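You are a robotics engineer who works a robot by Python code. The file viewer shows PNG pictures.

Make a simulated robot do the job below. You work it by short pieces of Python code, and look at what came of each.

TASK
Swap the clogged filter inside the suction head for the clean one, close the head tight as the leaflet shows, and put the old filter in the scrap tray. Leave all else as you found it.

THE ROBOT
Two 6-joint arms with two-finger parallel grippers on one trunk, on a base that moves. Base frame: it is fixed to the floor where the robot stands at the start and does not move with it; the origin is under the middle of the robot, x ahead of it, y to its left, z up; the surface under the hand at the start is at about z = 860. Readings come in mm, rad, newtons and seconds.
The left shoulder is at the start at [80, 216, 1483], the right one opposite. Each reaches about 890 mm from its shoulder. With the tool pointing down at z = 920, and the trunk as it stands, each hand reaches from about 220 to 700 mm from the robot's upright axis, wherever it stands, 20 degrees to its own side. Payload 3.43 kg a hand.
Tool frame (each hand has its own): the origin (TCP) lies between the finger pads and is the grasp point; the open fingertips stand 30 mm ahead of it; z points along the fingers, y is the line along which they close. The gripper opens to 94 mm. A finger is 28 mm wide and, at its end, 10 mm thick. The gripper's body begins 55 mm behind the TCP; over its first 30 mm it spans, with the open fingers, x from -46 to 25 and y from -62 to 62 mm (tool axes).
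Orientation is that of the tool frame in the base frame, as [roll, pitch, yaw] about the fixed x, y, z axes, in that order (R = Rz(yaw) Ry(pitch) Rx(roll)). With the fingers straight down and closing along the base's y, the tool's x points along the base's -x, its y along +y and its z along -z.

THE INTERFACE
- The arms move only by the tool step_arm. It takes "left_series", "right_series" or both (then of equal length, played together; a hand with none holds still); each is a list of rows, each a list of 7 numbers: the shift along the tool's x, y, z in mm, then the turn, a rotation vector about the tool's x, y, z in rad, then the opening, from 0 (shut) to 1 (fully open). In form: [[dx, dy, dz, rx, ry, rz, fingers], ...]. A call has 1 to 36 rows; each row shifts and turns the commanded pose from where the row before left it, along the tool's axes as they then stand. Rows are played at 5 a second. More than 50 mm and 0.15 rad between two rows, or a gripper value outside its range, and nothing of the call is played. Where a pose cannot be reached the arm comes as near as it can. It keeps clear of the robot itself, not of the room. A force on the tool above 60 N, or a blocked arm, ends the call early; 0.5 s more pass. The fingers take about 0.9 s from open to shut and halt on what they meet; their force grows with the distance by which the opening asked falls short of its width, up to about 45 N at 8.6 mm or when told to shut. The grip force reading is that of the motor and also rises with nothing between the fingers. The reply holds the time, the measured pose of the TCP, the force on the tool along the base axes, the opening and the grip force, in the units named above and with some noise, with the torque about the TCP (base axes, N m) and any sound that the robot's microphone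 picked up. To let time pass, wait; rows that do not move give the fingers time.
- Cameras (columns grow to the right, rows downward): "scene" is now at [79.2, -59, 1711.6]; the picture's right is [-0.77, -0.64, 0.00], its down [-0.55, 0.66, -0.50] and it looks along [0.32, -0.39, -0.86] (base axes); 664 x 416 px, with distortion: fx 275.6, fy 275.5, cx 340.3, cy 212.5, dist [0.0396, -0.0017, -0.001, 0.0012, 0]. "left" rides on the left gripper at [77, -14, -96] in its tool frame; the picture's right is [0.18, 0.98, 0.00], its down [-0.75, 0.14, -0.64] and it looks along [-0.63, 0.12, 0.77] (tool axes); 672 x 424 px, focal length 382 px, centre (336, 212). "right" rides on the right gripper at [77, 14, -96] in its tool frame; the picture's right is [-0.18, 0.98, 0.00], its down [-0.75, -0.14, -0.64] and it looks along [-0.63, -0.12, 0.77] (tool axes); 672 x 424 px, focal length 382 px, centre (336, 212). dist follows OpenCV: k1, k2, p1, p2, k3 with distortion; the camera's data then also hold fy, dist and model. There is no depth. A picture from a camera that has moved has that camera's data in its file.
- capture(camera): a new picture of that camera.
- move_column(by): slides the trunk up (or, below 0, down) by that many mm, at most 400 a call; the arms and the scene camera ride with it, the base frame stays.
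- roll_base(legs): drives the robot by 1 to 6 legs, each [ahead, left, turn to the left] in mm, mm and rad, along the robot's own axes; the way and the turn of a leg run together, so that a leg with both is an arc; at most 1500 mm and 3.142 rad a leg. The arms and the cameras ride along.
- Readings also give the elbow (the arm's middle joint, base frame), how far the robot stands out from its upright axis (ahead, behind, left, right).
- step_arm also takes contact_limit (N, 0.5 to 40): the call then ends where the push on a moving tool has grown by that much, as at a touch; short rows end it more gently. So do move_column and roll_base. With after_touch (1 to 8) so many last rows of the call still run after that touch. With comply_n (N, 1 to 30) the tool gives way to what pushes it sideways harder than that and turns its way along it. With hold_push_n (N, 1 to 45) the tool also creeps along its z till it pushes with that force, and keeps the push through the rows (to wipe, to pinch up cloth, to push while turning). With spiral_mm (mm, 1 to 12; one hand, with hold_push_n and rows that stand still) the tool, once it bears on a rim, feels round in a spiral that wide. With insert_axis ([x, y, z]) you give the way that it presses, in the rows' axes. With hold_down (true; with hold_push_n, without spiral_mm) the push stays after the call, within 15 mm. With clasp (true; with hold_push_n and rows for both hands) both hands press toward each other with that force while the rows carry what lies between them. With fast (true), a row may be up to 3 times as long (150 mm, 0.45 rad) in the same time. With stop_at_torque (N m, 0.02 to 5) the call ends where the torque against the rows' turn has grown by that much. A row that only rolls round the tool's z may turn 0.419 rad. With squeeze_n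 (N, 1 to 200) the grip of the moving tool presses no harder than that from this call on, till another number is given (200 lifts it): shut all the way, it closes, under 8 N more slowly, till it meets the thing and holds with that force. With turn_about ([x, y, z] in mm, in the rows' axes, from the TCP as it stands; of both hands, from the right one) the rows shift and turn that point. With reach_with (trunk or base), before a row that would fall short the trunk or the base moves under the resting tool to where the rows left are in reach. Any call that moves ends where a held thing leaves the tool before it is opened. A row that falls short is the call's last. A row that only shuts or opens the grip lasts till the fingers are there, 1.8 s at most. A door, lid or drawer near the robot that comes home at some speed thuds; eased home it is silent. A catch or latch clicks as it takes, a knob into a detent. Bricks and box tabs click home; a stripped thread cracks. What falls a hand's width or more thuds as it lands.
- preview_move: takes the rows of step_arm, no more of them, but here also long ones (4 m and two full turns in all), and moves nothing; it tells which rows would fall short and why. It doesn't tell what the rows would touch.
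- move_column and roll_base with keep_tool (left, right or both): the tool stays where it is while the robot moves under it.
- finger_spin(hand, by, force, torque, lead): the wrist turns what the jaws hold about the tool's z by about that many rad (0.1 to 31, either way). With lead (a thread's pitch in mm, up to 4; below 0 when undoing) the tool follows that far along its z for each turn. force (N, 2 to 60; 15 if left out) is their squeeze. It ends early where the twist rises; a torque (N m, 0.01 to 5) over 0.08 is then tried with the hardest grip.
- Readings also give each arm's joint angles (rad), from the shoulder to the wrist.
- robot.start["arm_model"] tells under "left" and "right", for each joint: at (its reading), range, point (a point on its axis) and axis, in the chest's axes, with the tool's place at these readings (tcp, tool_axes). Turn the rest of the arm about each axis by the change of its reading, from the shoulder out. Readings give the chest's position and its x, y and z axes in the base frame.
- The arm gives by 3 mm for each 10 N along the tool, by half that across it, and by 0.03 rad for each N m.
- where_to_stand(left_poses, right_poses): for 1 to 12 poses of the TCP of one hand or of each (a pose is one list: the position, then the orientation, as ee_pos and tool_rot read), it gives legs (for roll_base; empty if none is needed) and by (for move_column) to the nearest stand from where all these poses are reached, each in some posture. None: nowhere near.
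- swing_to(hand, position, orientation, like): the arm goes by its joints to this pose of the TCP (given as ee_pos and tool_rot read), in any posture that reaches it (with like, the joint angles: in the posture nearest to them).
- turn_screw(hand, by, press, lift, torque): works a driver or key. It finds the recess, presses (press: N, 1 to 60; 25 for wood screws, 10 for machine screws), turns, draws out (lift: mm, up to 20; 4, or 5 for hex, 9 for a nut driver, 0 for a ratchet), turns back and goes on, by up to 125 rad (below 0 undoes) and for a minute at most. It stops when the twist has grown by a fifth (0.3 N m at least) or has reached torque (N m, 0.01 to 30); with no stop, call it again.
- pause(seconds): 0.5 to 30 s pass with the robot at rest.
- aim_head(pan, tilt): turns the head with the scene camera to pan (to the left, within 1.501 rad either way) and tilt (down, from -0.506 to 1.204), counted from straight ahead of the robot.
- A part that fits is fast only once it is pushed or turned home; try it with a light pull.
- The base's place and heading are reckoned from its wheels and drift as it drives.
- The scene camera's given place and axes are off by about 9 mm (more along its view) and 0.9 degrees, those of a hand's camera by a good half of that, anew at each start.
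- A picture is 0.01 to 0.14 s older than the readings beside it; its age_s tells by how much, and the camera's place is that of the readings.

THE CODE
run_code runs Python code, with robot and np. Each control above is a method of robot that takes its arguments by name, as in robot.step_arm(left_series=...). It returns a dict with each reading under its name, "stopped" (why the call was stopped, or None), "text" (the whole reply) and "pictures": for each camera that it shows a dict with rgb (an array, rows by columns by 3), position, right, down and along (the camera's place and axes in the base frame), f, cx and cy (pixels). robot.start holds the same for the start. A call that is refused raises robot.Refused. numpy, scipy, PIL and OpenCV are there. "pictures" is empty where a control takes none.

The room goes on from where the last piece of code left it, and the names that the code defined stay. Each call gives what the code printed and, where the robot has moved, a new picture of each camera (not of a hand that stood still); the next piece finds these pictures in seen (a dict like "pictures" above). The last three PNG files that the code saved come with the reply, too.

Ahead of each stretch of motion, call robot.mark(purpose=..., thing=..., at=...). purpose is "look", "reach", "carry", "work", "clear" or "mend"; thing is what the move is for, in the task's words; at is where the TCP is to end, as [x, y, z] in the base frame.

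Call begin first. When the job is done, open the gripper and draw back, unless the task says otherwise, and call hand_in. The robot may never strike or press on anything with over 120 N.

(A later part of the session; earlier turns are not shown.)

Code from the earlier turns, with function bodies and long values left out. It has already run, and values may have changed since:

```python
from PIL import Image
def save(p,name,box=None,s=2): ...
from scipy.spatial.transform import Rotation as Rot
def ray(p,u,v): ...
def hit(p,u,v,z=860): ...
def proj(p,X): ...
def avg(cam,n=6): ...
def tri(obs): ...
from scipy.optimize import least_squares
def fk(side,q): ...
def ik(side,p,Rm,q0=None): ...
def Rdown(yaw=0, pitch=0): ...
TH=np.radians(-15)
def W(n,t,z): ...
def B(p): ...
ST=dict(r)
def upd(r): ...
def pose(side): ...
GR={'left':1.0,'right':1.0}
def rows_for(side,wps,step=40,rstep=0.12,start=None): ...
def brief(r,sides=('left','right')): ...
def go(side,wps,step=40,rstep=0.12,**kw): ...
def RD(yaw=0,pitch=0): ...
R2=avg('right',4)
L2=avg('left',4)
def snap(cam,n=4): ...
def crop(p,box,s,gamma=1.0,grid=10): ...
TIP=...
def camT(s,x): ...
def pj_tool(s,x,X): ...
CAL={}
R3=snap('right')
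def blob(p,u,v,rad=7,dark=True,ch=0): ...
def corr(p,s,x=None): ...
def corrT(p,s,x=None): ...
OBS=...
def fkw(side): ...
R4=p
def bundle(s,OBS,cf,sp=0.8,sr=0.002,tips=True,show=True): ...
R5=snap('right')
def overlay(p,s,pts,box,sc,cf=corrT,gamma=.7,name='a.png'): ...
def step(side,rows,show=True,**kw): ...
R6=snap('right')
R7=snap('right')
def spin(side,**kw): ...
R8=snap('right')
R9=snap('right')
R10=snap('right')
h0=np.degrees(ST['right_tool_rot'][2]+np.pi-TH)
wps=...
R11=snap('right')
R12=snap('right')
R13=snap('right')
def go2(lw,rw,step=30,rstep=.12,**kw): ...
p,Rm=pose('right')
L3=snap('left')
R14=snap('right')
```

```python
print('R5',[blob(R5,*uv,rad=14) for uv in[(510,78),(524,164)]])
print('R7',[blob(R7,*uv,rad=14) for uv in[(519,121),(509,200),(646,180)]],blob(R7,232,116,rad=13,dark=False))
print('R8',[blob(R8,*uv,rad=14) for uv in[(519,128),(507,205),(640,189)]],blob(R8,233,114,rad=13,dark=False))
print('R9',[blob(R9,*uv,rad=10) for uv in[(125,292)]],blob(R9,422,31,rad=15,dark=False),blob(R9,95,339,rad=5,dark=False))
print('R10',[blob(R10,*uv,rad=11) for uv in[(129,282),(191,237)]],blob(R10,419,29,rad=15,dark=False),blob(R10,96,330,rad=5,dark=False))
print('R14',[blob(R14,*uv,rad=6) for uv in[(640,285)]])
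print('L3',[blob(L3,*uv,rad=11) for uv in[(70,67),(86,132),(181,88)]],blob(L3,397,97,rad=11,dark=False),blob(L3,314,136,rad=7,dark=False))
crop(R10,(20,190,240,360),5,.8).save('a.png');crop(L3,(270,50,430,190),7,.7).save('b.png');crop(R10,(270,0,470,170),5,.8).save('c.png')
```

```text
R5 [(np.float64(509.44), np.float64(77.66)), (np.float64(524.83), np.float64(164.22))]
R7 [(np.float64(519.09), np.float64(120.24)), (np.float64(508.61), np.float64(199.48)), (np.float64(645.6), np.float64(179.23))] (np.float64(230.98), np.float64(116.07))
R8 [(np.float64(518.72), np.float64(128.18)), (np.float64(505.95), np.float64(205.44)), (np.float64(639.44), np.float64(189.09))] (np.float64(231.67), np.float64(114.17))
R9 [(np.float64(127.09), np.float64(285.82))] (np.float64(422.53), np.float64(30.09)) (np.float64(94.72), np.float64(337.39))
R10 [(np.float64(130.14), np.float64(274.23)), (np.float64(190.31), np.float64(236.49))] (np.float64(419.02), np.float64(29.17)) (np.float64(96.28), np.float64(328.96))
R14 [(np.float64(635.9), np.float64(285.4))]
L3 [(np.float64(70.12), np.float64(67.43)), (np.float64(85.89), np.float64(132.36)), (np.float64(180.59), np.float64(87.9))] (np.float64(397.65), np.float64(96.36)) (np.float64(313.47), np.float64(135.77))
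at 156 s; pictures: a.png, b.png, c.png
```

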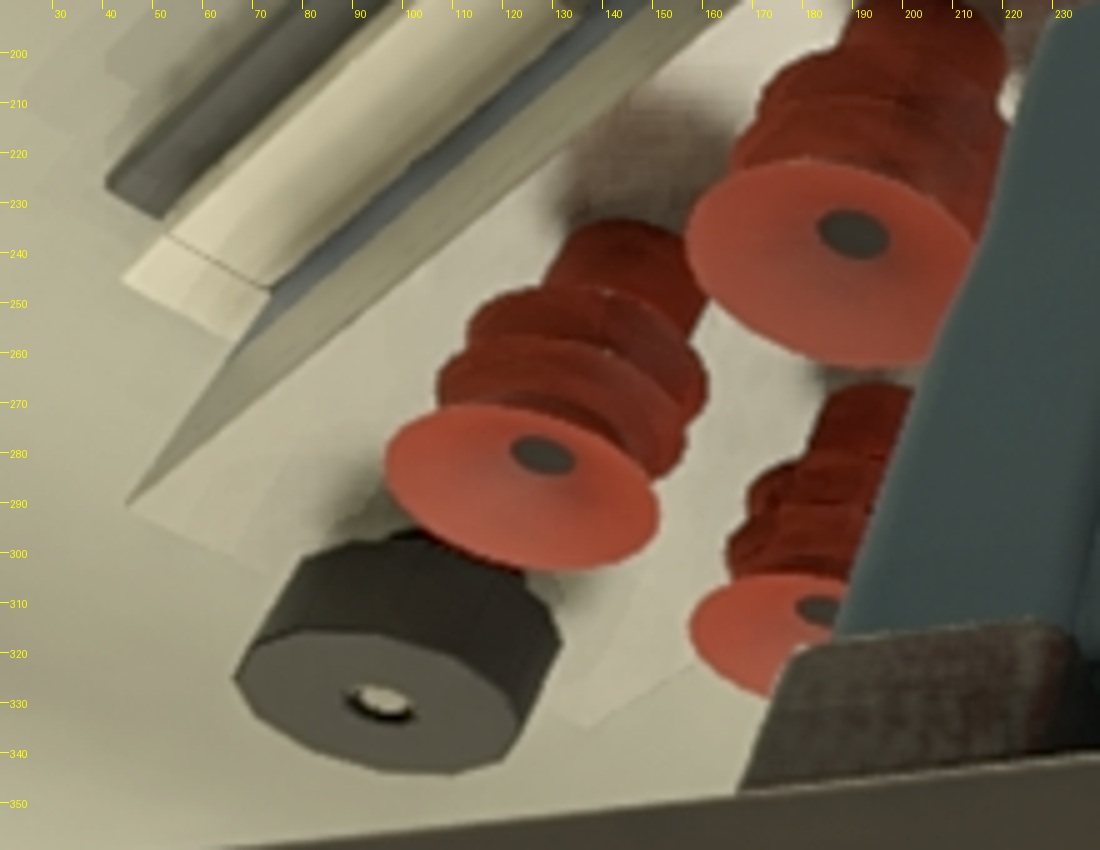

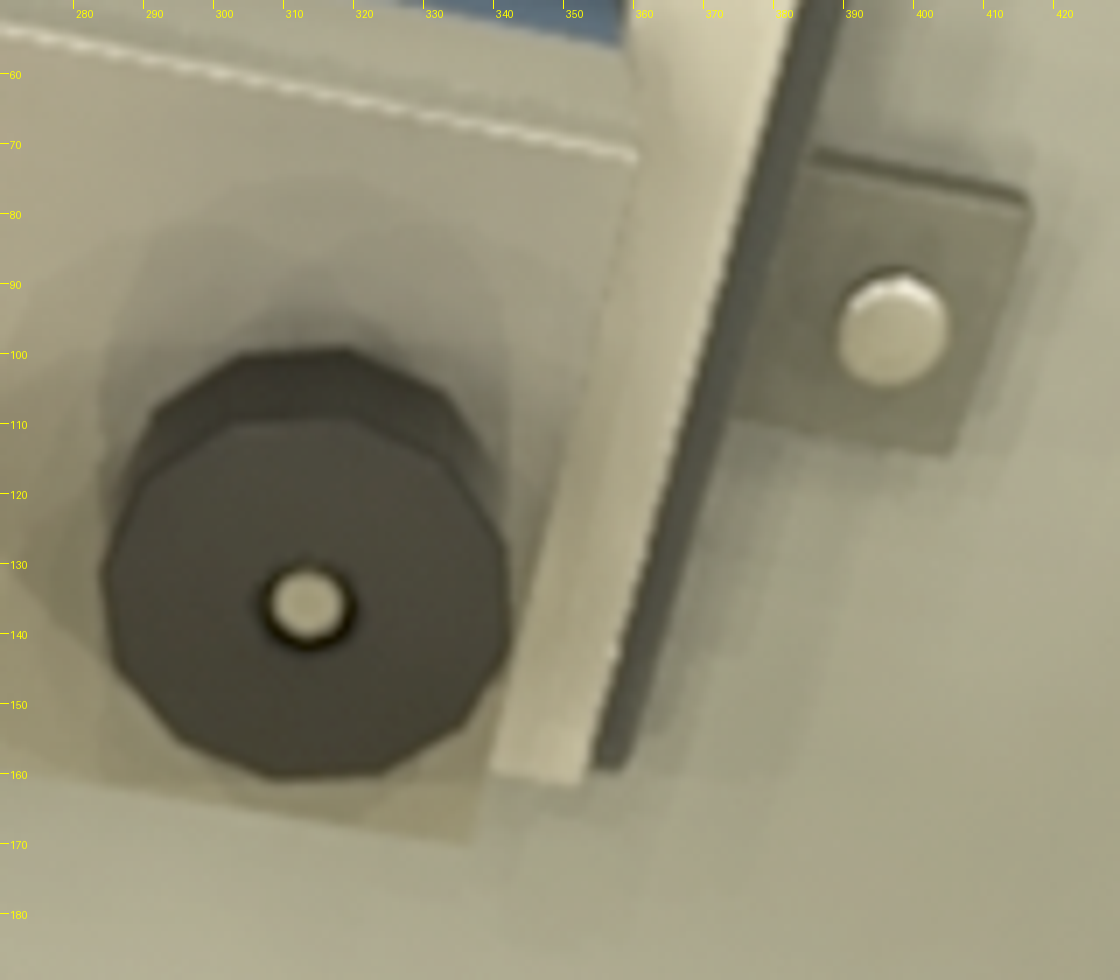

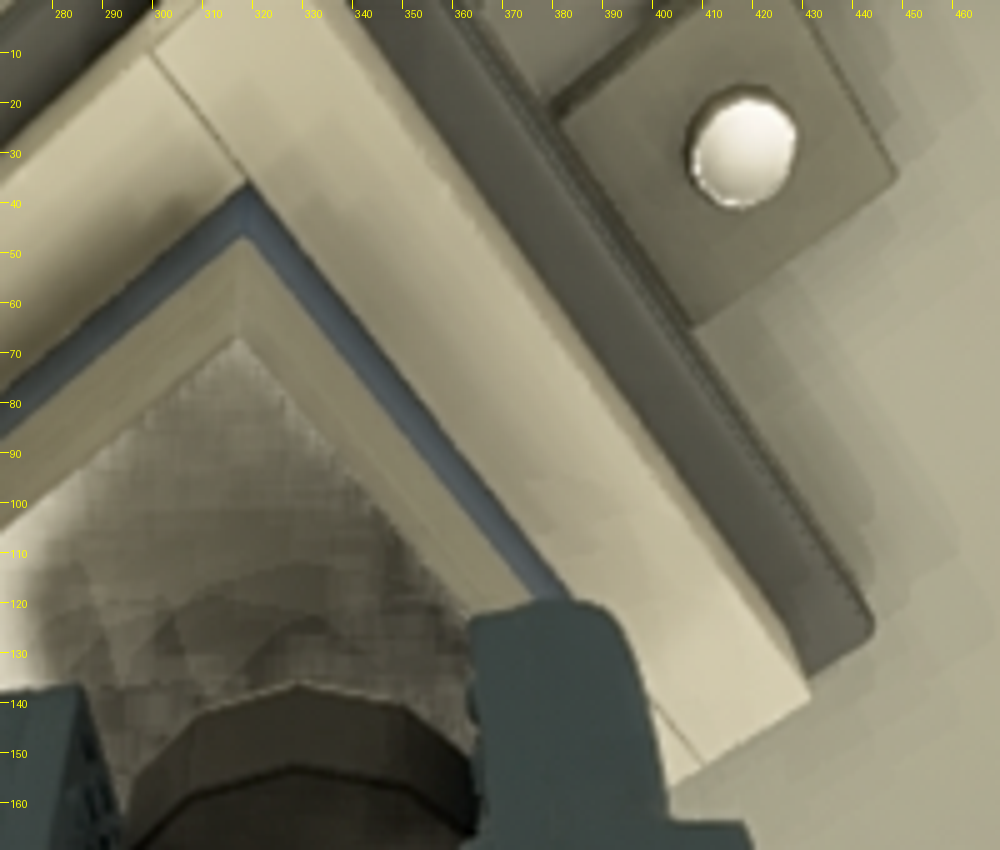

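```python
for p in(R2,R3,R4,R5,R6,R7,R8,R9,R10,R11,R12,R13,R14): p['side']='right'
for p in(L2,L3): p['side']='left'
OBS['cup1']+=[(R5,509.44,77.66),(R7,519.09,120.24),(R8,518.72,128.18),(L3,70.12,67.43)]
OBS['cup2']+=[(R5,524.83,164.22),(R7,508.61,199.48),(R8,505.95,205.44),(R10,190.31,236.49),(L3,85.89,132.36)]
OBS['cup4']+=[(R7,645.6,179.23),(R8,639.44,189.09),(R10,128.1,280.4)]
OBS['cup3']=[(R3,548.44,37.09),(L3,180.59,87.9)]
OBS['bolt']+=[(R7,231.5,116.3),(R8,232.2,114.4),(R10,418.4,30)]
OBS['corner']+=[(R5,251,111.2)]
OBS['corner2']+=[(R5,325,222.5),(R10,317,67)]
OBS['studR']+=[(R5,332.38,183.12),(R7,330.2,180.3),(R8,330.7,181.5)]
OBS.pop('nutR');OBS.pop('leafo')
OBS['studL']=[(R10,96.3,329.0),(L3,313.47,135.77)]
OBS['corner3']=[(R10,137,335.3),(L3,360.7,71.7)]
OBS['corner4']=[(R10,44.5,290.7),(L3,336.5,170.3)]
OBS['n1']+=[(L3,13.3,219.5)];OBS['n2']+=[(L3,39.5,209)];OBS['n3']+=[(L3,51.5,240)]
def bundle2(OBS,cf=corrT,sp=0.8,sr=0.002,tipw=.9,show=True):
    views=[]
    for o in OBS.values():
        for p,u,v in o:
            if not any(p is q for q in views): views.append(p)
    vi={id(q):i for i,q in enumerate(views)}
    names=list(OBS);X0=np.array([tri([(cf(p,p['side']),u,v) for p,u,v in OBS[k]])[0] for k in names]);nv=len(views)
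    mo=lambda z,s:z[:6] if s=='right' else z[6:12]
    def cams(z):
        out=[]
        for i,p in enumerate(views):
            q=cf(p,p['side'],mo(z,p['side']));d=z[12+6*i:18+6*i];Rd=Rot.from_rotvec(d[3:]).as_matrix()
            q['position']=q['position']+d[:3]
            for k in('right','down','along'): q[k]=Rd@q[k]
            out.append(q)
        return out
    def f(z):
        cs=cams(z);X=z[12+6*nv:].reshape(-1,3);res=[]
        for j,k in enumerate(names):
            for p,u,v in OBS[k]: res.append((proj(cs[vi[id(p)]],X[j])-[u,v])/.4)
        for s in TIP: res+= [(pj_tool(s,mo(z,s),X_)-uv)/tipw for X_,uv in TIP[s]]
        d=z[12:12+6*nv].reshape(-1,6)
        return np.concatenate(res+[z[:3]/8,z[3:6]/.009,z[6:9]/8,z[9:12]/.009,(d[:,:3]/sp).ravel(),(d[:,3:]/sr).ravel()])
    o=least_squares(f,np.r_[CAL['right'],CAL['left'],np.zeros(6*nv),X0.ravel()],x_scale='jac',loss='soft_l1',f_scale=2)
    X=dict(zip(names,o.x[12+6*nv:].reshape(-1,3)));cs=cams(o.x)
    if show:
        print(cf.__name__,'cost',o.cost,'mountR',o.x[:3],np.degrees(o.x[3:6]),'mountL',o.x[6:9],np.degrees(o.x[9:12]))
        print(o.x[12:12+6*nv].reshape(-1,6)*[1,1,1,1e3,1e3,1e3])
        for k in names: print('  ',k,B(X[k]),np.round(max(np.linalg.norm(proj(cs[vi[id(p)]],X[k])-[u,v]) for p,u,v in OBS[k]),1))
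    return o.x[:6],o.x[6:12],X,{id(p):c for p,c in zip(views,cs)}
for cf in(corr,corrT): out=bundle2(OBS,cf)
```

```text
corr cost 27.560131508160417 mountR [-3.11 -0.19 10.77] [ 0.24 -0.01  0.12] mountL [ 8.9   3.24 -0.96] [ 0.09 -0.51  0.12]
[[ 0.2   0.49 -0.08  0.76 -1.01 -0.18]
 [ 0.17  1.02 -0.59  0.92  0.64  1.1 ]
 [-0.03 -0.72 -0.03 -0.16 -0.4   0.65]
 [ 0.27  0.4   0.03 -0.4  -0.39  1.75]
 [-0.61  0.1   0.35  1.35  0.86 -4.1 ]
 [ 0.48  0.45  0.49 -0.81 -0.33  0.41]
 [-0.83 -0.25 -0.54  0.18  1.04 -0.11]
 [ 0.24 -2.5   0.35 -0.96 -0.1  -0.32]]
   cup1 [ 429.03 -473.09  938.69] 0.2
   bolt [ 442.47 -577.86  867.41] 0.3
   n1 [ 562.83 -559.73  897.56] 0.3
   n2 [ 557.88 -546.75  889.18] 0.2
   n3 [ 568.29 -533.05  905.95] 0.2
   n4 [ 563.27 -520.14  897.65] 0.2
   cup2 [ 457.83 -473.31  938.54] 0.2
   corner [ 415.59 -545.9   916.3 ] 0.2
   leafc [ 546.9  -490.52  870.69] 0.2
   cup4 [ 458.24 -431.66  938.3 ] 0.2
   corner2 [ 470.28 -546.31  916.05] 0.3
   studR [ 442.95 -529.6   932.35] 0.2
   cup3 [ 429.52 -431.39  938.31] 0.1
   studL [ 444.22 -374.79  931.84] 0.3
   corner3 [ 416.82 -357.99  916.  ] 0.0
   corner4 [ 471.67 -358.39  915.8 ] 0.1
corrT cost 25.0521181116793 mountR [-3.09 -0.35 10.9 ] [ 0.26 -0.07  0.15] mountL [ 9.33  3.72 -1.07] [ 0.19 -0.33  0.17]
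[[ 0.04  0.44 -0.07  0.54 -0.92 -0.09]
 [ 0.29 -0.46  0.09 -0.53 -0.24  1.53]
 [ 0.47 -0.13 -1.15  0.48  0.16  0.58]
 [ 0.32  0.83 -0.07  0.05 -0.21  0.79]
 [-0.44 -0.09  1.07  1.21  0.29 -4.  ]
 [-0.87  0.76  0.33 -0.82  0.59  0.37]
 [-0.64 -0.61  0.16 -0.32  0.46 -0.23]
 [ 0.78 -0.68 -0.41 -1.18 -0.42 -0.19]]
   cup1 [ 429.33 -473.56  937.64] 0.2
   bolt [ 442.8  -579.03  866.29] 0.4
   n1 [ 563.64 -560.67  896.69] 0.3
   n2 [ 558.66 -547.64  888.26] 0.3
   n3 [ 569.08 -533.88  905.09] 0.2
   n4 [ 564.01 -520.92  896.75] 0.2
   cup2 [ 458.23 -473.78  937.59] 0.1
   corner [ 415.79 -546.91  915.34] 0.2
   leafc [ 547.44 -491.24  869.77] 0.3
   cup4 [ 458.62 -431.88  937.29] 0.2
   corner2 [ 470.79 -547.26  915.09] 0.3
   studR [ 443.18 -530.41  931.67] 0.2
   cup3 [ 429.76 -431.66  937.4 ] 0.0
   studL [ 444.55 -374.99  930.93] 0.2
   corner3 [ 417.08 -358.21  915.1 ] 0.0
   corner4 [ 472.13 -358.6   914.83] 0.2
at 156 s; pictures: none, as the robot has not moved
```

```python
CAL['right'],CAL['left'],LM,CS=out
def ang12(q,vs,z):
    pts=np.array([B(hit(q,*v,z)) for v in vs]);A=np.c_[2*pts[:,:2],np.ones(len(pts))]
    s=np.linalg.lstsq(A,(pts[:,:2]**2).sum(1),rcond=None)[0];c=s[:2]
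    a=np.arctan2(pts[:,1]-c[1],pts[:,0]-c[0])
    return c,2*np.sqrt(s[2]+c@c),np.degrees(np.angle(np.exp(12j*a).sum())/12)
q=corrT(L3,'left')
c,D,a=ang12(q,[(302,110),(319,109),(332.5,115.5),(341.5,128),(342.3,142),(336,153.5),(324,160.3),(308.5,161),(295,155.5),(286,144.5),(284,131),(289.5,118.5)],931.5)
print(c,D,a)
hd=(a+15+15)%30-15;print(hd)
robot.mark(purpose="reach",thing="left thumb nut",at=list(W(444.4,-374.9,950)))
r=go('left',[(W(444.4,-374.9,976),RD(hd),42/94,4),(W(444.4,-374.9,966),RD(hd),42/94,6)],rstep=.07)
L4=snap('left');L4['side']='left'
def intool(p,u,v,z,s=None):
    q=corrT(p,s or p['side']);X=hit(q,u,v,z);return p['tR'].T@(X-p['tp']),B(X)
u,v=proj(corrT(L4,'left'),LM['studL']);uv=blob(L4,u,v,rad=7,dark=False);print(u,v,uv,intool(L4,*uv,931.3))
```

```text
[ 445.1  -374.09] 27.422077672856734 -0.5219134262315818
14.478086573768419
t 157.5 stopped: None
left bench [ 446.05 -374.2   965.3 ] rot [3.14, -0.004, 3.125] F [-0.3, 0.3, -0.3] T [0.0, -0.02, 0.01] gap 41.9 gf 0.0
  > left joints allow a turn about the tool's z of: [4.014, -1.92]
322.48052545071306 163.20960120128365 (np.float64(324.82), np.float64(163.77)) (array([ 1.66,  0.5 , 34.01]), array([ 444.18, -374.1 ,  931.3 ]))
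at 157 s; pictures: scene, left
```

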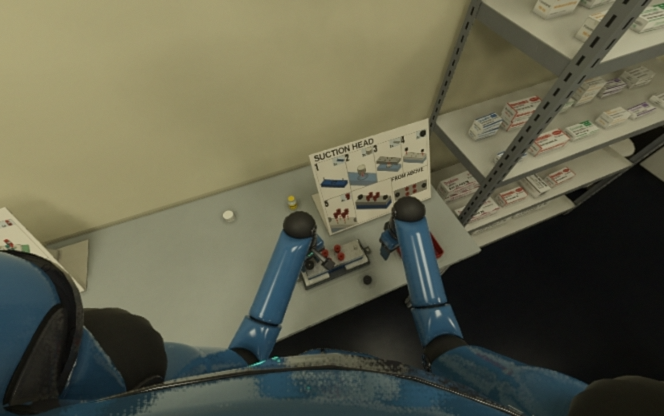

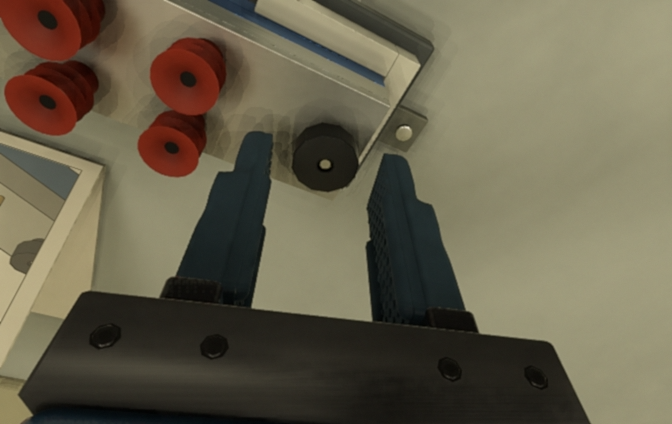

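```python
g=42/94
r=step('left',[[1.66,.5,5,0,0,0,g],[0,0,5,0,0,0,g],[0,0,3,0,0,0,g],[0,0,2,0,0,0,g]],contact_limit=5)
L5=snap('left');L5['side']='left'
def studpix(p,X):
    u,v=proj(corrT(p,p['side']),X);return blob(p,u,v,rad=8,dark=False)
uv=studpix(L5,LM['studL']);print(uv,intool(L5,*uv,931.3))
overlay(L5,'left',[L5['tp']+L5['tR']@[0,0,h] for h in(15,17,19,21,23)],(240,100,420,250),6)
```

```text
t 158.7 stopped: None
left bench [ 444.54 -373.99  951.5 ] rot [3.14, -0.004, 3.125] F [0.2, -0.2, 0.4] T [-0.03, -0.01, 0.03] gap 41.9 gf 0.1
  > left joints allow a turn about the tool's z of: [4.014, -1.92]
(np.float64(321.57), np.float64(187.73)) (array([-0.4 , -0.15, 20.2 ]), array([ 444.88, -374.02,  931.3 ]))
at 159 s; pictures: scene, left, a.png
```

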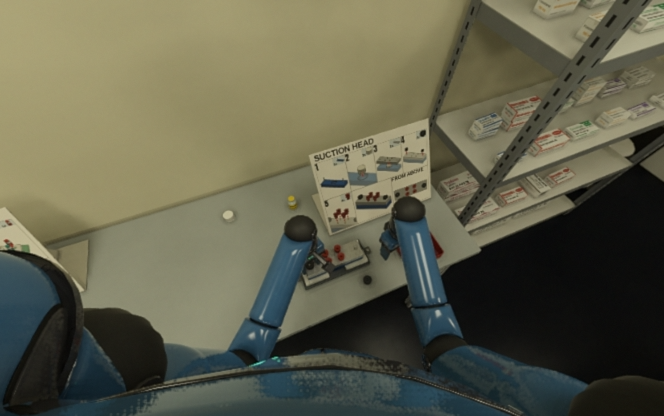

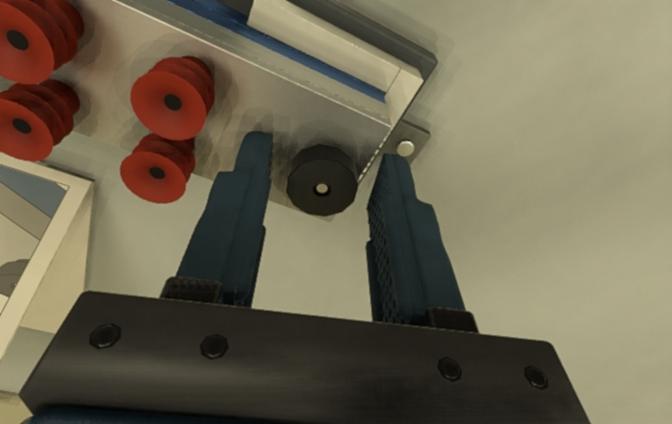

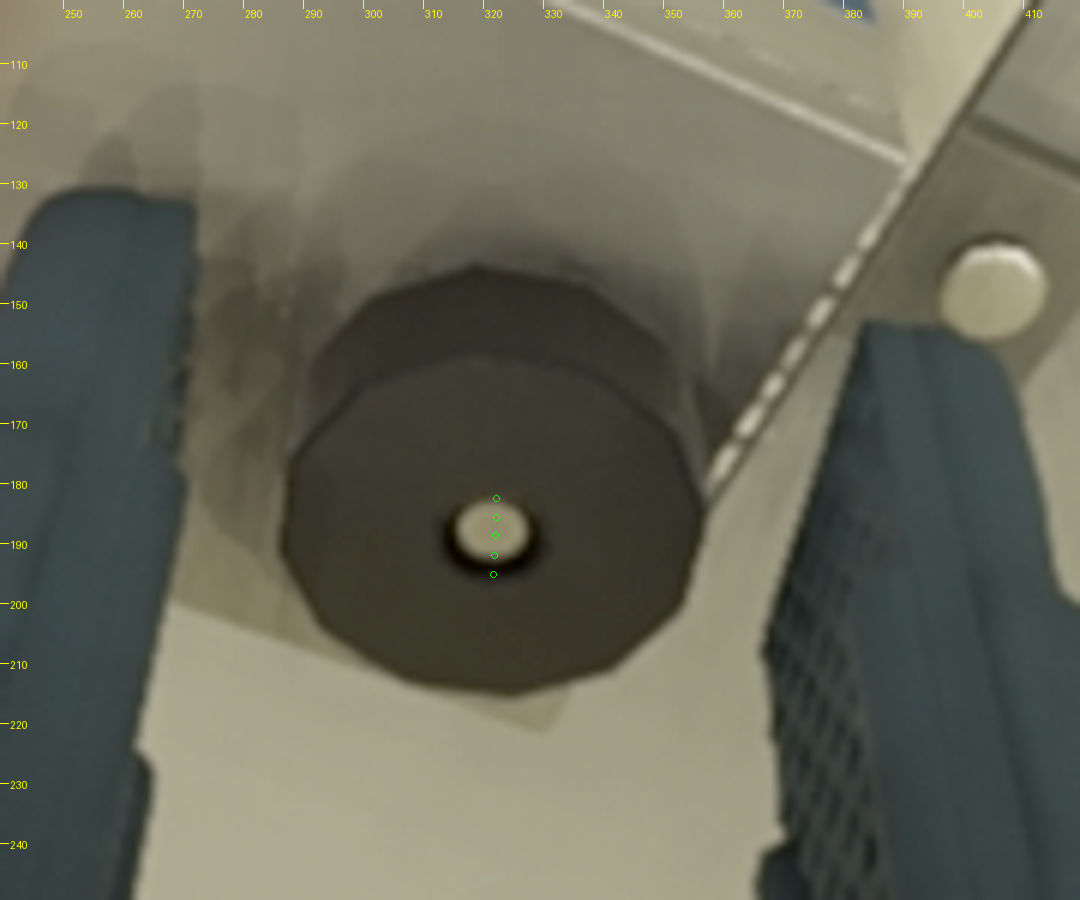

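```python
r=step('left',[[0,0,1.5,0,0,0,g*.85],[0,0,0,0,0,0,0]],show=False)
L6=snap('left');L6['side']='left';brief(r,('left',))
robot.mark(purpose="work",thing="left thumb nut",at=ST['left_ee_pos'])
tot=0
for a in([.06],[.14,.14],[.2,.2],[.2,.2],[.25,.25]):
    r=step('left',[[0,0,-x/6.28,0,0,-x,0] for x in a],show=False);tot+=sum(a)
    print(round(tot,2),ST['left_tool_rot'],ST['left_wrist_torque'],ST['left_ft_force'],ST['left_finger_gap'],r['stopped'])
L7=snap('left');L7['side']='left'
Image.fromarray(np.hstack([np.array(crop(p,(250,110,400,250),4,.6)) for p in(L6,L7)])).save('a.png')
```

```text
t 159.7 stopped: None
left bench [ 444.   -375.06  950.5 ] rot [-3.141, 0.0, 3.134] F [-0.2, -3.4, -0.1] T [-0.03, -0.01, 0.06] gap 25.6 gf 44.8
  > left joints allow a turn about the tool's z of: [4.014, -1.92]
0.06 [-3.139, 0.0, -3.098] [-0.06, 0.02, 0.06] [-0.6, -2.8, 0.5] 25.5 None
0.34 [-3.141, 0.002, -2.822] [-0.05, -0.02, -0.1] [-1.2, -3.1, 0.7] 25.2 None
0.74 [-3.14, 0.003, -2.418] [-0.01, -0.11, -0.06] [0.5, -4.2, 0.6] 25.2 None
1.14 [3.137, 0.002, -2.02] [0.07, 0.14, -0.03] [0.2, -3.1, 3.0] 25.2 None
1.64 [3.141, -0.002, -1.518] [0.04, -0.01, -0.04] [-0.4, -5.0, 1.0] 24.9 None
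at 163 s; pictures: scene, left, a.png
```

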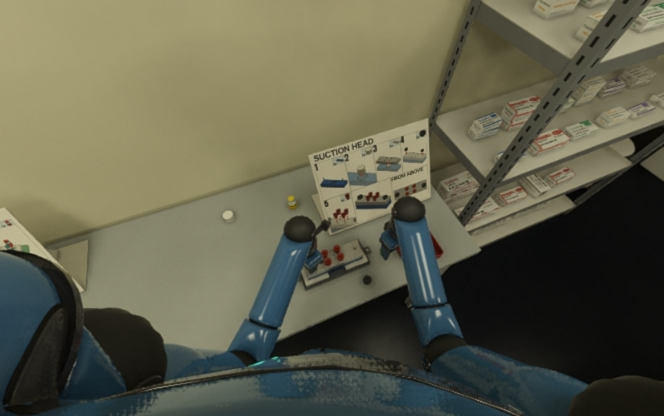

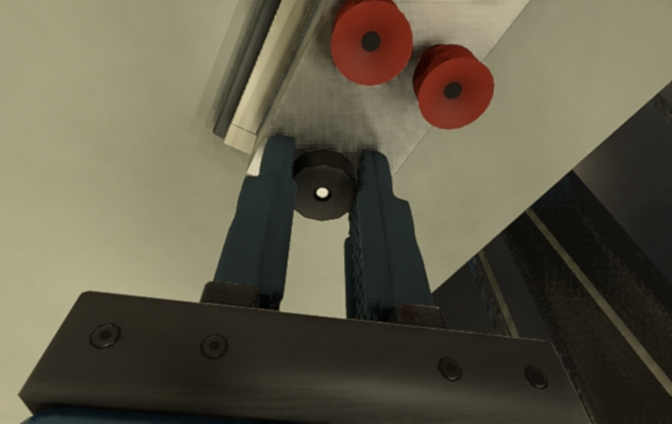

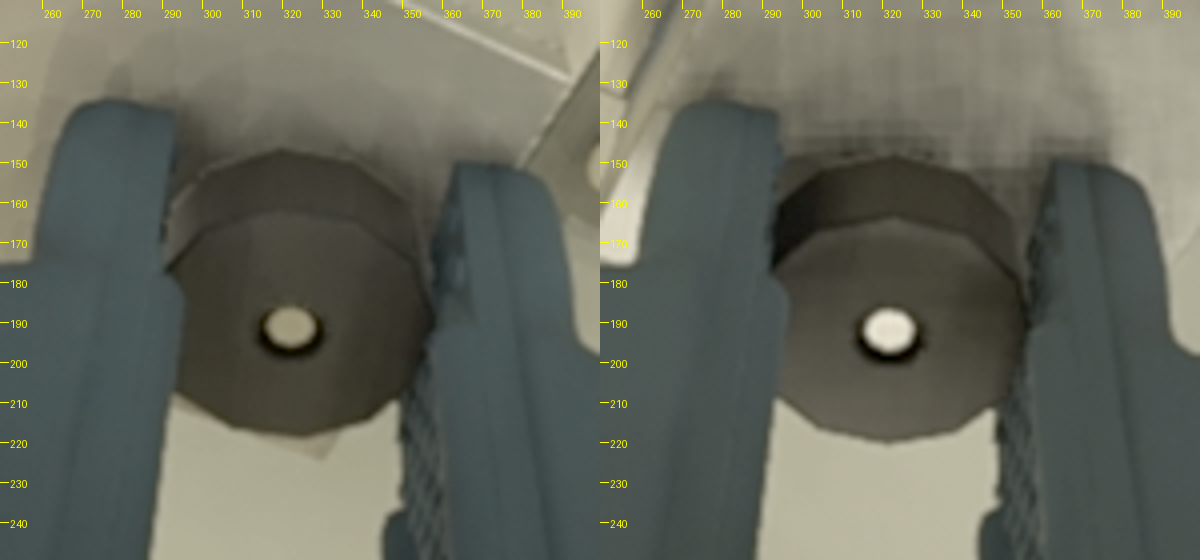

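```python
tot=1.64
for i in range(3):
    r=spin('left',by=-31,force=15,lead=-1.0)
    L8=snap('left');L8['side']='left'
    if i==0: L8a=L8
    if r['stopped']: break
Image.fromarray(np.hstack([np.array(crop(p,(250,110,400,250),4,.6)) for p in(L8a,L8)])).save('a.png');print(ST['left_joint angles'])
```

```text
t 233.5 stopped: None
left bench [ 444.13 -373.99  953.4 ] rot [3.135, -0.001, -1.492] F [0.3, 0.4, 0.7] T [-0.02, 0.01, 0.03] gap 39.4 gf 0.0
  > fingers rolled: -15.708
  > strokes: 6
t 276.5 stopped: it has come off its thread and is still held
left bench [ 444.87 -374.83  959.3 ] rot [3.129, -0.004, -1.489] F [1.2, 0.5, -0.5] T [-0.01, 0.01, -0.03] gap 25.4 gf 12.3
  > fingers rolled: -9.425
  > strokes: 4
  > stopped: it has come off its thread and is still held
[-0.216, -0.068, 0.0, 1.901, 0.012, -1.833, 2.66]
at 276 s; pictures: scene, left, a.png
```

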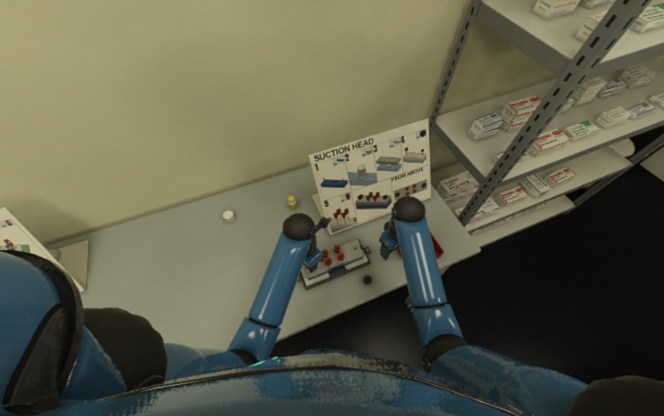

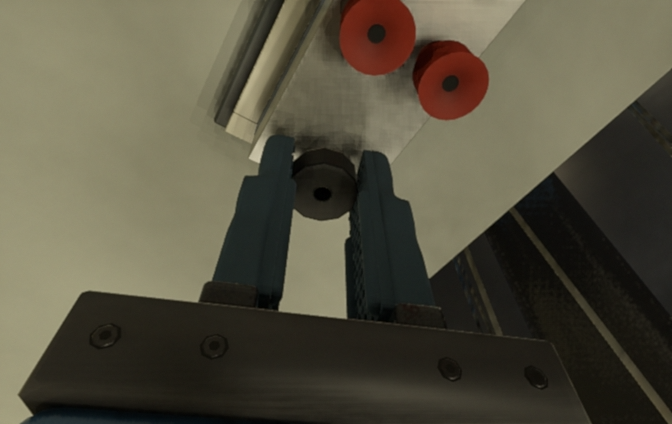

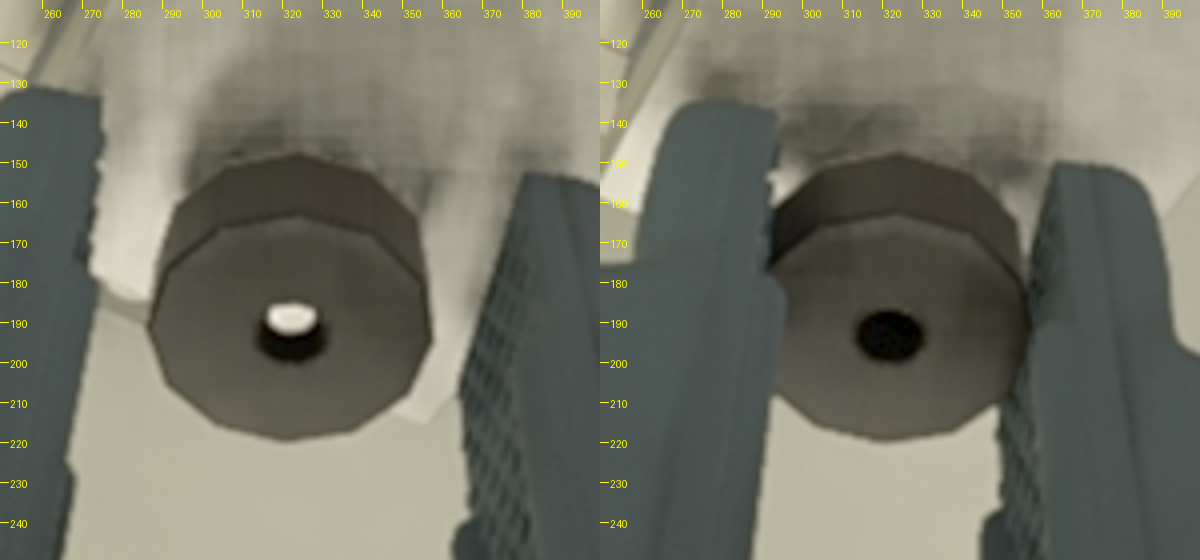

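```python
GR['left']=0.0
p,Rm=pose('left')
wps=[(p+[0,0,10],Rm,0,5),(p+[0,0,24],Rm,0,10),(W(415,-378,982),RD(80),0),(W(365,-385,962),RD(30),0),(W(350,-388,930),RD(5),0),(W(350,-388,904),RD(5),0,12)]
rows=rows_for('left',wps,25,.145)
pv=robot.preview_move(left_series=rows);print(pv['text'])
```

```text
every row is in reach
at 276 s; pictures: scene
```

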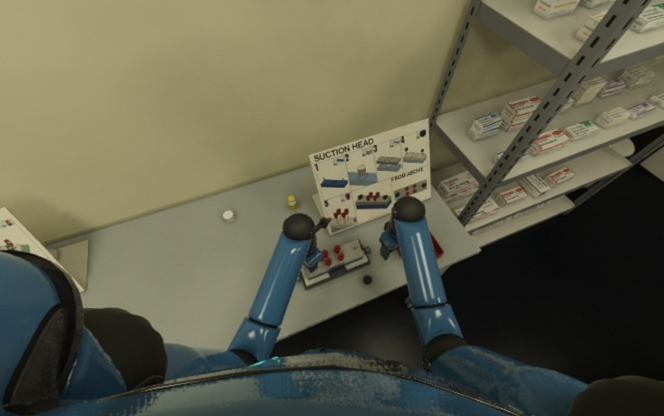

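```python
robot.mark(purpose="carry",thing="left thumb nut",at=list(W(350,-388,892)))
r=go('left',wps,step=25,rstep=.145,squeeze_n=20)
r=step('left',[[0,0,3,0,0,0,0]]*2+[[0,0,2,0,0,0,0]]*6,contact_limit=3)
L9=snap('left');L9['side']='left'
```

```text
t 281.2 stopped: None
left bench [ 350.61 -385.08  903.9 ] rot [-3.136, -0.001, 2.971] F [-0.4, -1.0, 0.0] T [-0.02, -0.01, -0.04] gap 25.3 gf 17.6
  > left joints allow a turn about the tool's z of: [4.014, -1.745]
t 282.9 stopped: stopped in row 6 (left hand): the force on the tool changed by as much as was asked; the commanded pose now lies on the row's line, as far along as the tool got
left bench [ 350.92 -387.79  893.1 ] rot [-3.136, -0.001, 2.971] F [0.4, -0.1, 1.4] T [0.03, -0.03, 0.0] gap 25.3 gf 17.0
  > left joints allow a turn about the tool's z of: [4.014, -1.745]
  > stopped in row 6 (left hand): the force on the tool changed by as much as was asked; the commanded pose now lies on the row's line, as far along as the tool got
at 283 s; pictures: scene, left
```

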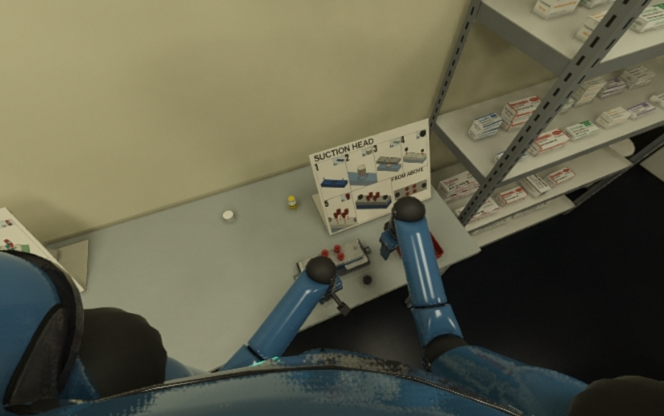

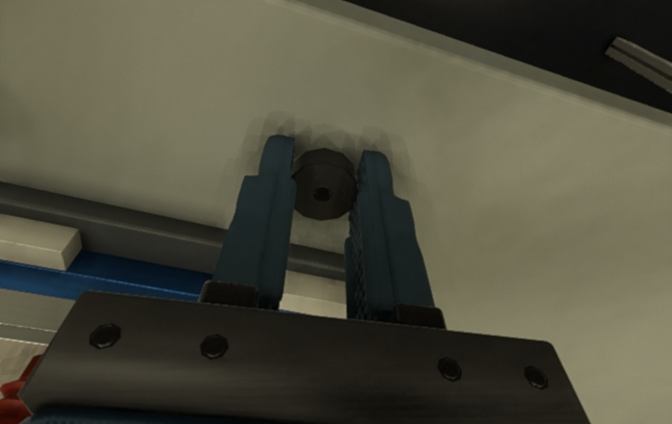

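```python
q=CS[id(R10)]
for dz in(0,10,12,14,16,20,24,28): print(dz,proj(q,LM['corner2']-[0,0,dz]))
q=CS[id(L3)]
for dz in(0,10,12,14,16,20,24,28): print(dz,proj(q,LM['corner3']-[0,0,dz]))
crop(R14,(430,90,672,310),5,.8).save('a.png')
q=corrT(R14,'right')
for z in(915,903,901,899,895,890,885,870,860): print(z,proj(q,W(416.2,-490,z)))
```

```text
0 [317.02  66.99]
10 [317.83  56.62]
12 [317.98  54.69]
14 [318.13  52.8 ]
16 [318.27  50.95]
20 [318.55  47.37]
24 [318.82  43.93]
28 [319.08  40.65]
0 [360.7  71.7]
10 [359.59  64.05]
12 [359.38  62.6 ]
14 [359.17  61.17]
16 [358.97  59.76]
20 [358.57  57.02]
24 [358.19  54.37]
28 [357.82  51.8 ]
915 [616.93 192.81]
903 [603.5  178.24]
901 [601.38 175.95]
899 [599.3  173.69]
895 [595.23 169.28]
890 [590.32 163.95]
885 [585.58 158.82]
870 [572.39 144.51]
860 [564.34 135.78]
at 283 s; pictures: a.png
```

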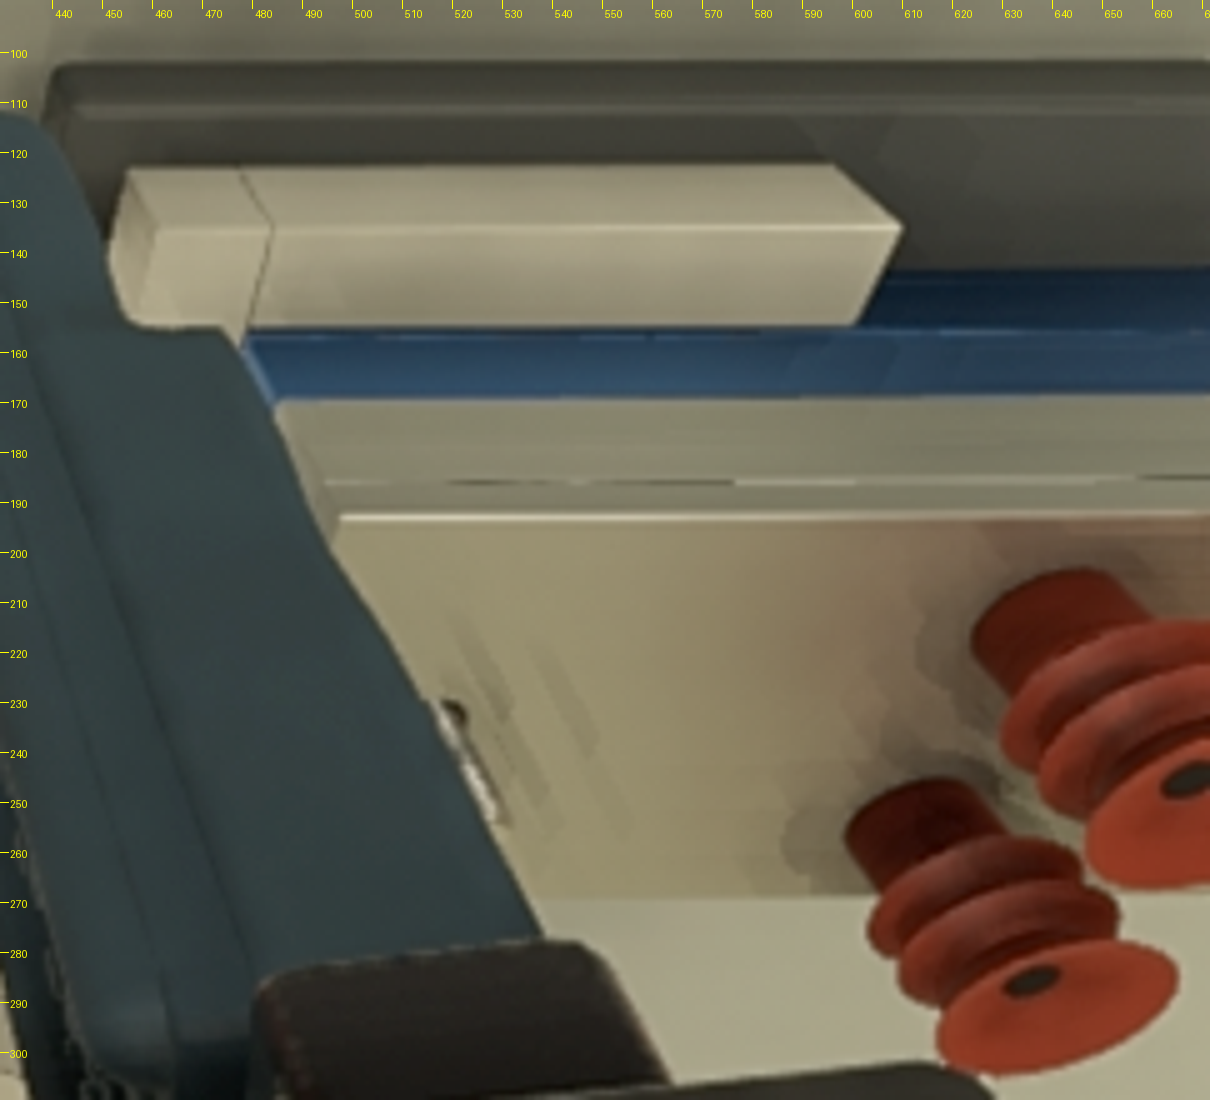

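```python
robot.mark(purpose="clear",thing="left thumb nut",at=list(W(351,-388,925)))
r=step('left',[[0,0,0,0,0,0,44/94]],show=False)
L10=snap('left');L10['side']='left'
NUTL=(L10['tp'].copy(),L10['tR'].copy())
CC=(LM['corner']+LM['corner2']+LM['corner3']+LM['corner4'])/4
d=B(LM['studR']-LM['studL']);HC=np.degrees(np.arctan2(d[1],d[0]));print(B(CC),HC)
robot.mark(purpose="reach",thing="cover of the suction head",at=[CC[0],CC[1],929])
p,Rm=pose('left')
wps=[(p+[0,0,25],Rm,None,13),(W(360,-400,962),RD(-25),.6),(W(395,-425,984),RD(-58),.75),(W(444,-452.6,984),RD(HC),.85),(W(444,-452.6,972),RD(HC),.85,12)]
print(robot.preview_move(left_series=rows_for('left',wps,25,.145))['text'])
r=go('left',wps,step=25,rstep=.145)
L11=snap('left');L11['side']='left';save(L11,'a.png',None,2)
```

```text
[ 443.95 -452.74  915.09] -90.50403181098407
every row is in reach
t 287.2 stopped: None
left bench [ 442.1  -451.04  969.7 ] rot [3.14, -0.001, 1.299] F [0.5, 0.5, 0.3] T [0.0, -0.04, -0.02] gap 80.1 gf 0.0
  > left joints allow a turn about the tool's z of: [2.269, -3.665]
at 287 s; pictures: scene, left, a.png
```

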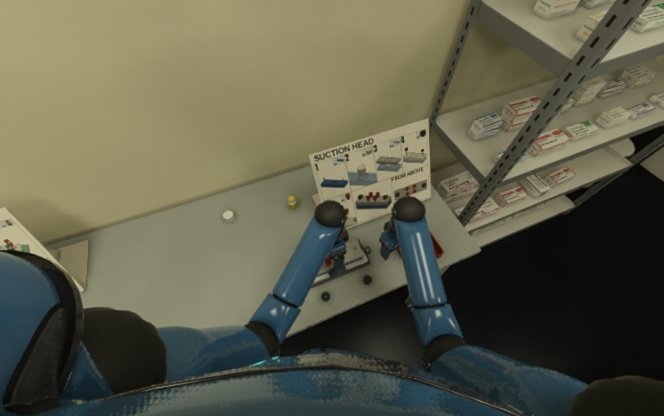

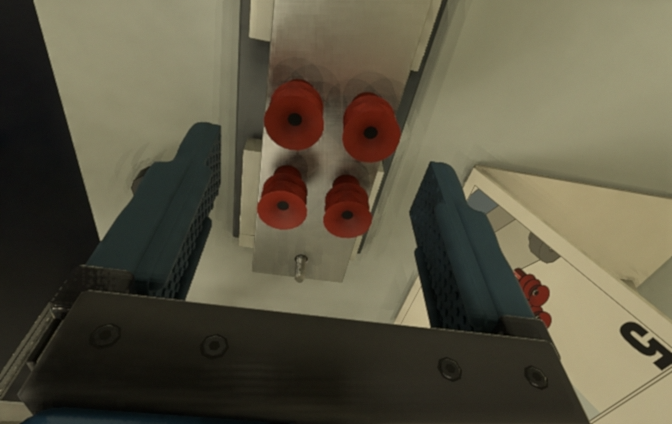

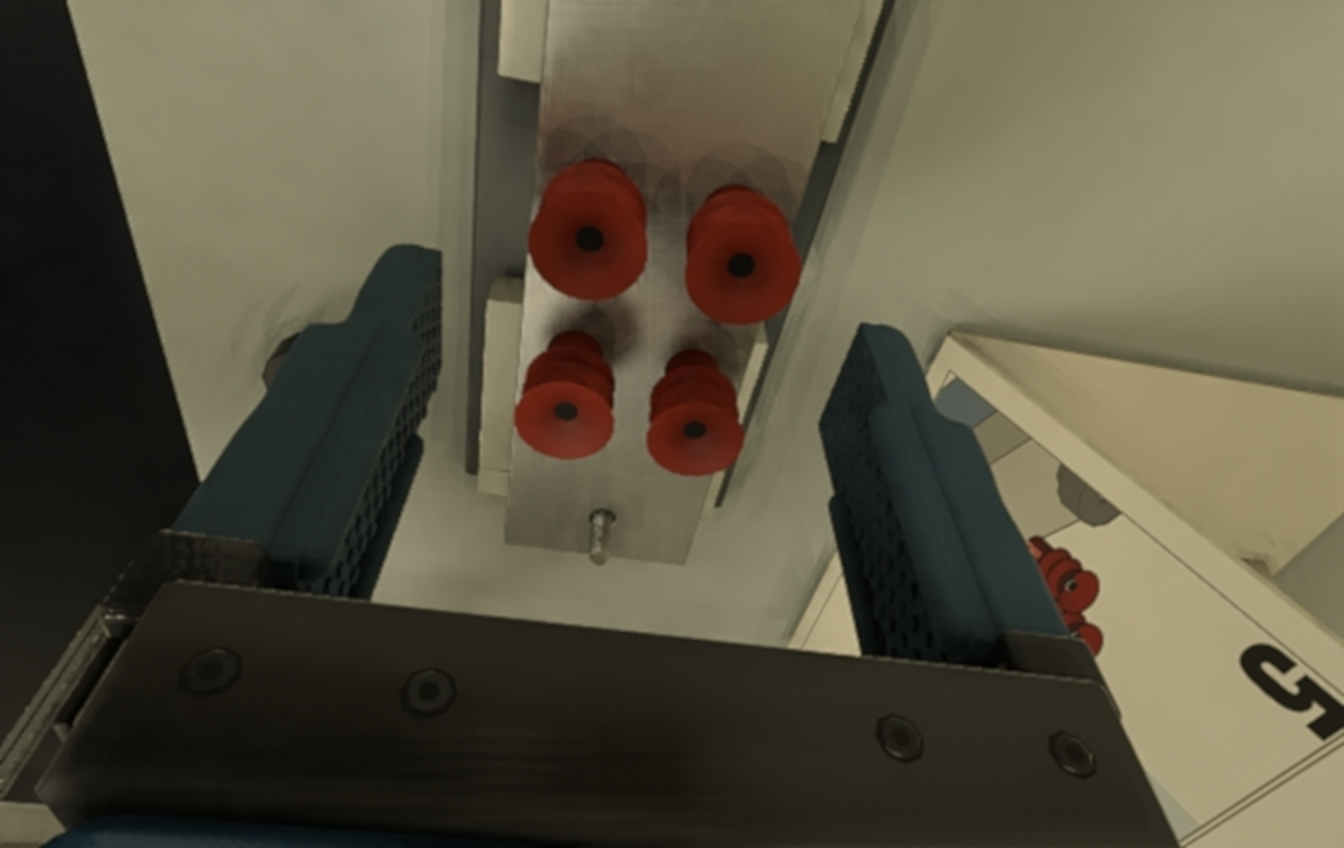

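```python
def cups_tool(p,guess=None,z=937.5,rad=10):
    q=corrT(p,p['side']);out={}
    for k in('cup1','cup2','cup3','cup4'):
        u,v=proj(q,LM[k]) if guess is None else guess[k]
        try:
            uv=blob(p,u,v,rad=rad);out[k]=(uv,intool(p,*uv,z))
        except Exception as e: pass
    return out
o=cups_tool(L11,rad=9)
for k,v in o.items(): print(k,v)
m=np.mean([v[1][0] for v in o.values()],0);dv=(o['cup1'][1][0]+o['cup2'][1][0]-o['cup3'][1][0]-o['cup4'][1][0]);print(m,np.degrees(np.arctan2(dv[1],-dv[0])))
crop(L11,(240,230,370,300),9,.8).save('a.png')
```

```text
cup1 ((np.float64(282.34), np.float64(205.19)), (array([-21.81, -14.27,  32.16]), array([ 427.67, -472.68,  937.5 ])))
cup2 ((np.float64(346.82), np.float64(214.48)), (array([-21.81,  14.62,  32.2 ]), array([ 456.56, -472.96,  937.5 ])))
cup3 ((np.float64(294.3), np.float64(119.01)), (array([ 19.97, -14.1 ,  32.2 ]), array([ 428.26, -430.9 ,  937.5 ])))
cup4 ((np.float64(370.07), np.float64(132.27)), (array([19.92, 14.74, 32.24]), array([ 457.1 , -431.24,  937.5 ])))
[-0.93  0.25 32.2 ] -0.20156048279809718
at 287 s; pictures: a.png
```

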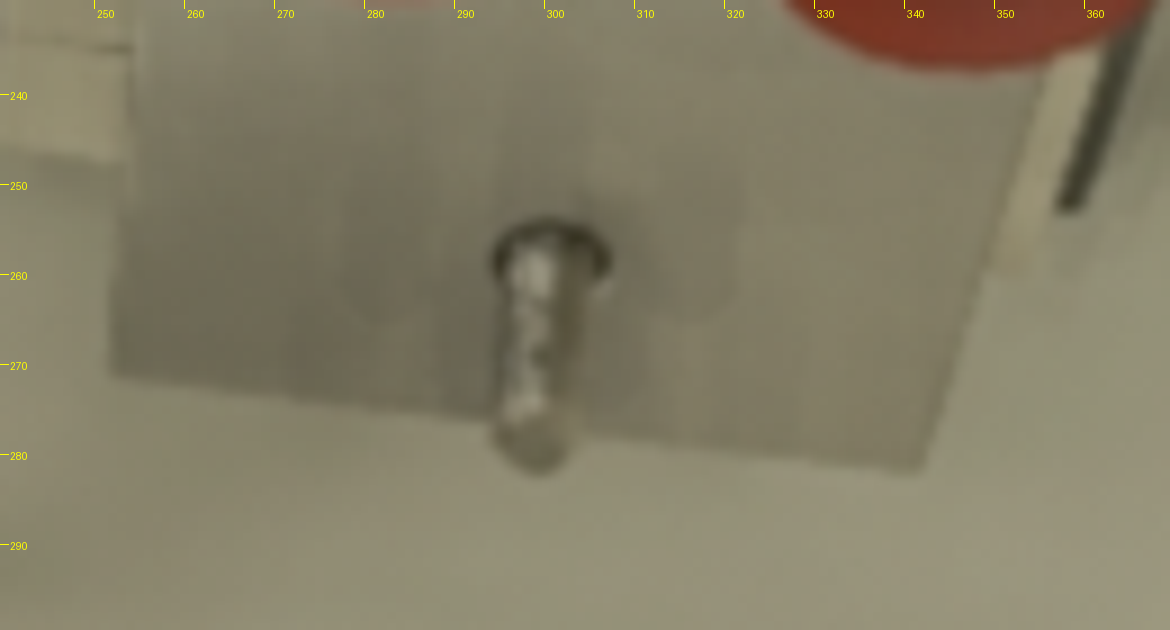

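```python
r=step('left',[[-.9,.25,10,0,0,0,.83],[0,0,10,0,0,0,.8],[0,0,10,0,0,0,.78],[0,0,6,0,0,0,.76],[0,0,3.5,0,0,0,.75]],contact_limit=8)
L12=snap('left');L12['side']='left'
if not r['stopped']:
    r=step('left',[[0,0,0,0,0,0,0]],squeeze_n=200)
    L13=snap('left');L13['side']='left';R15=snap('right');R15['side']='right'
    save(L12,'a.png',None,2);save(L13,'b.png',None,2)
```

```text
t 289.2 stopped: None
left bench [ 443.47 -454.2   931.7 ] rot [-3.141, -0.002, 1.299] F [0.1, 0.1, -0.1] T [0.04, 0.05, 0.01] gap 71.3 gf 0.0
  > left joints allow a turn about the tool's z of: [2.269, -3.665]
t 290.4 stopped: None
left bench [ 443.59 -454.27  932.1 ] rot [3.141, -0.001, 1.297] F [-0.7, -0.4, 0.9] T [0.23, -0.14, 0.03] gap 55.9 gf 44.9
  > left joints allow a turn about the tool's z of: [2.269, -3.665]
at 290 s; pictures: scene, left, a.png, b.png
```

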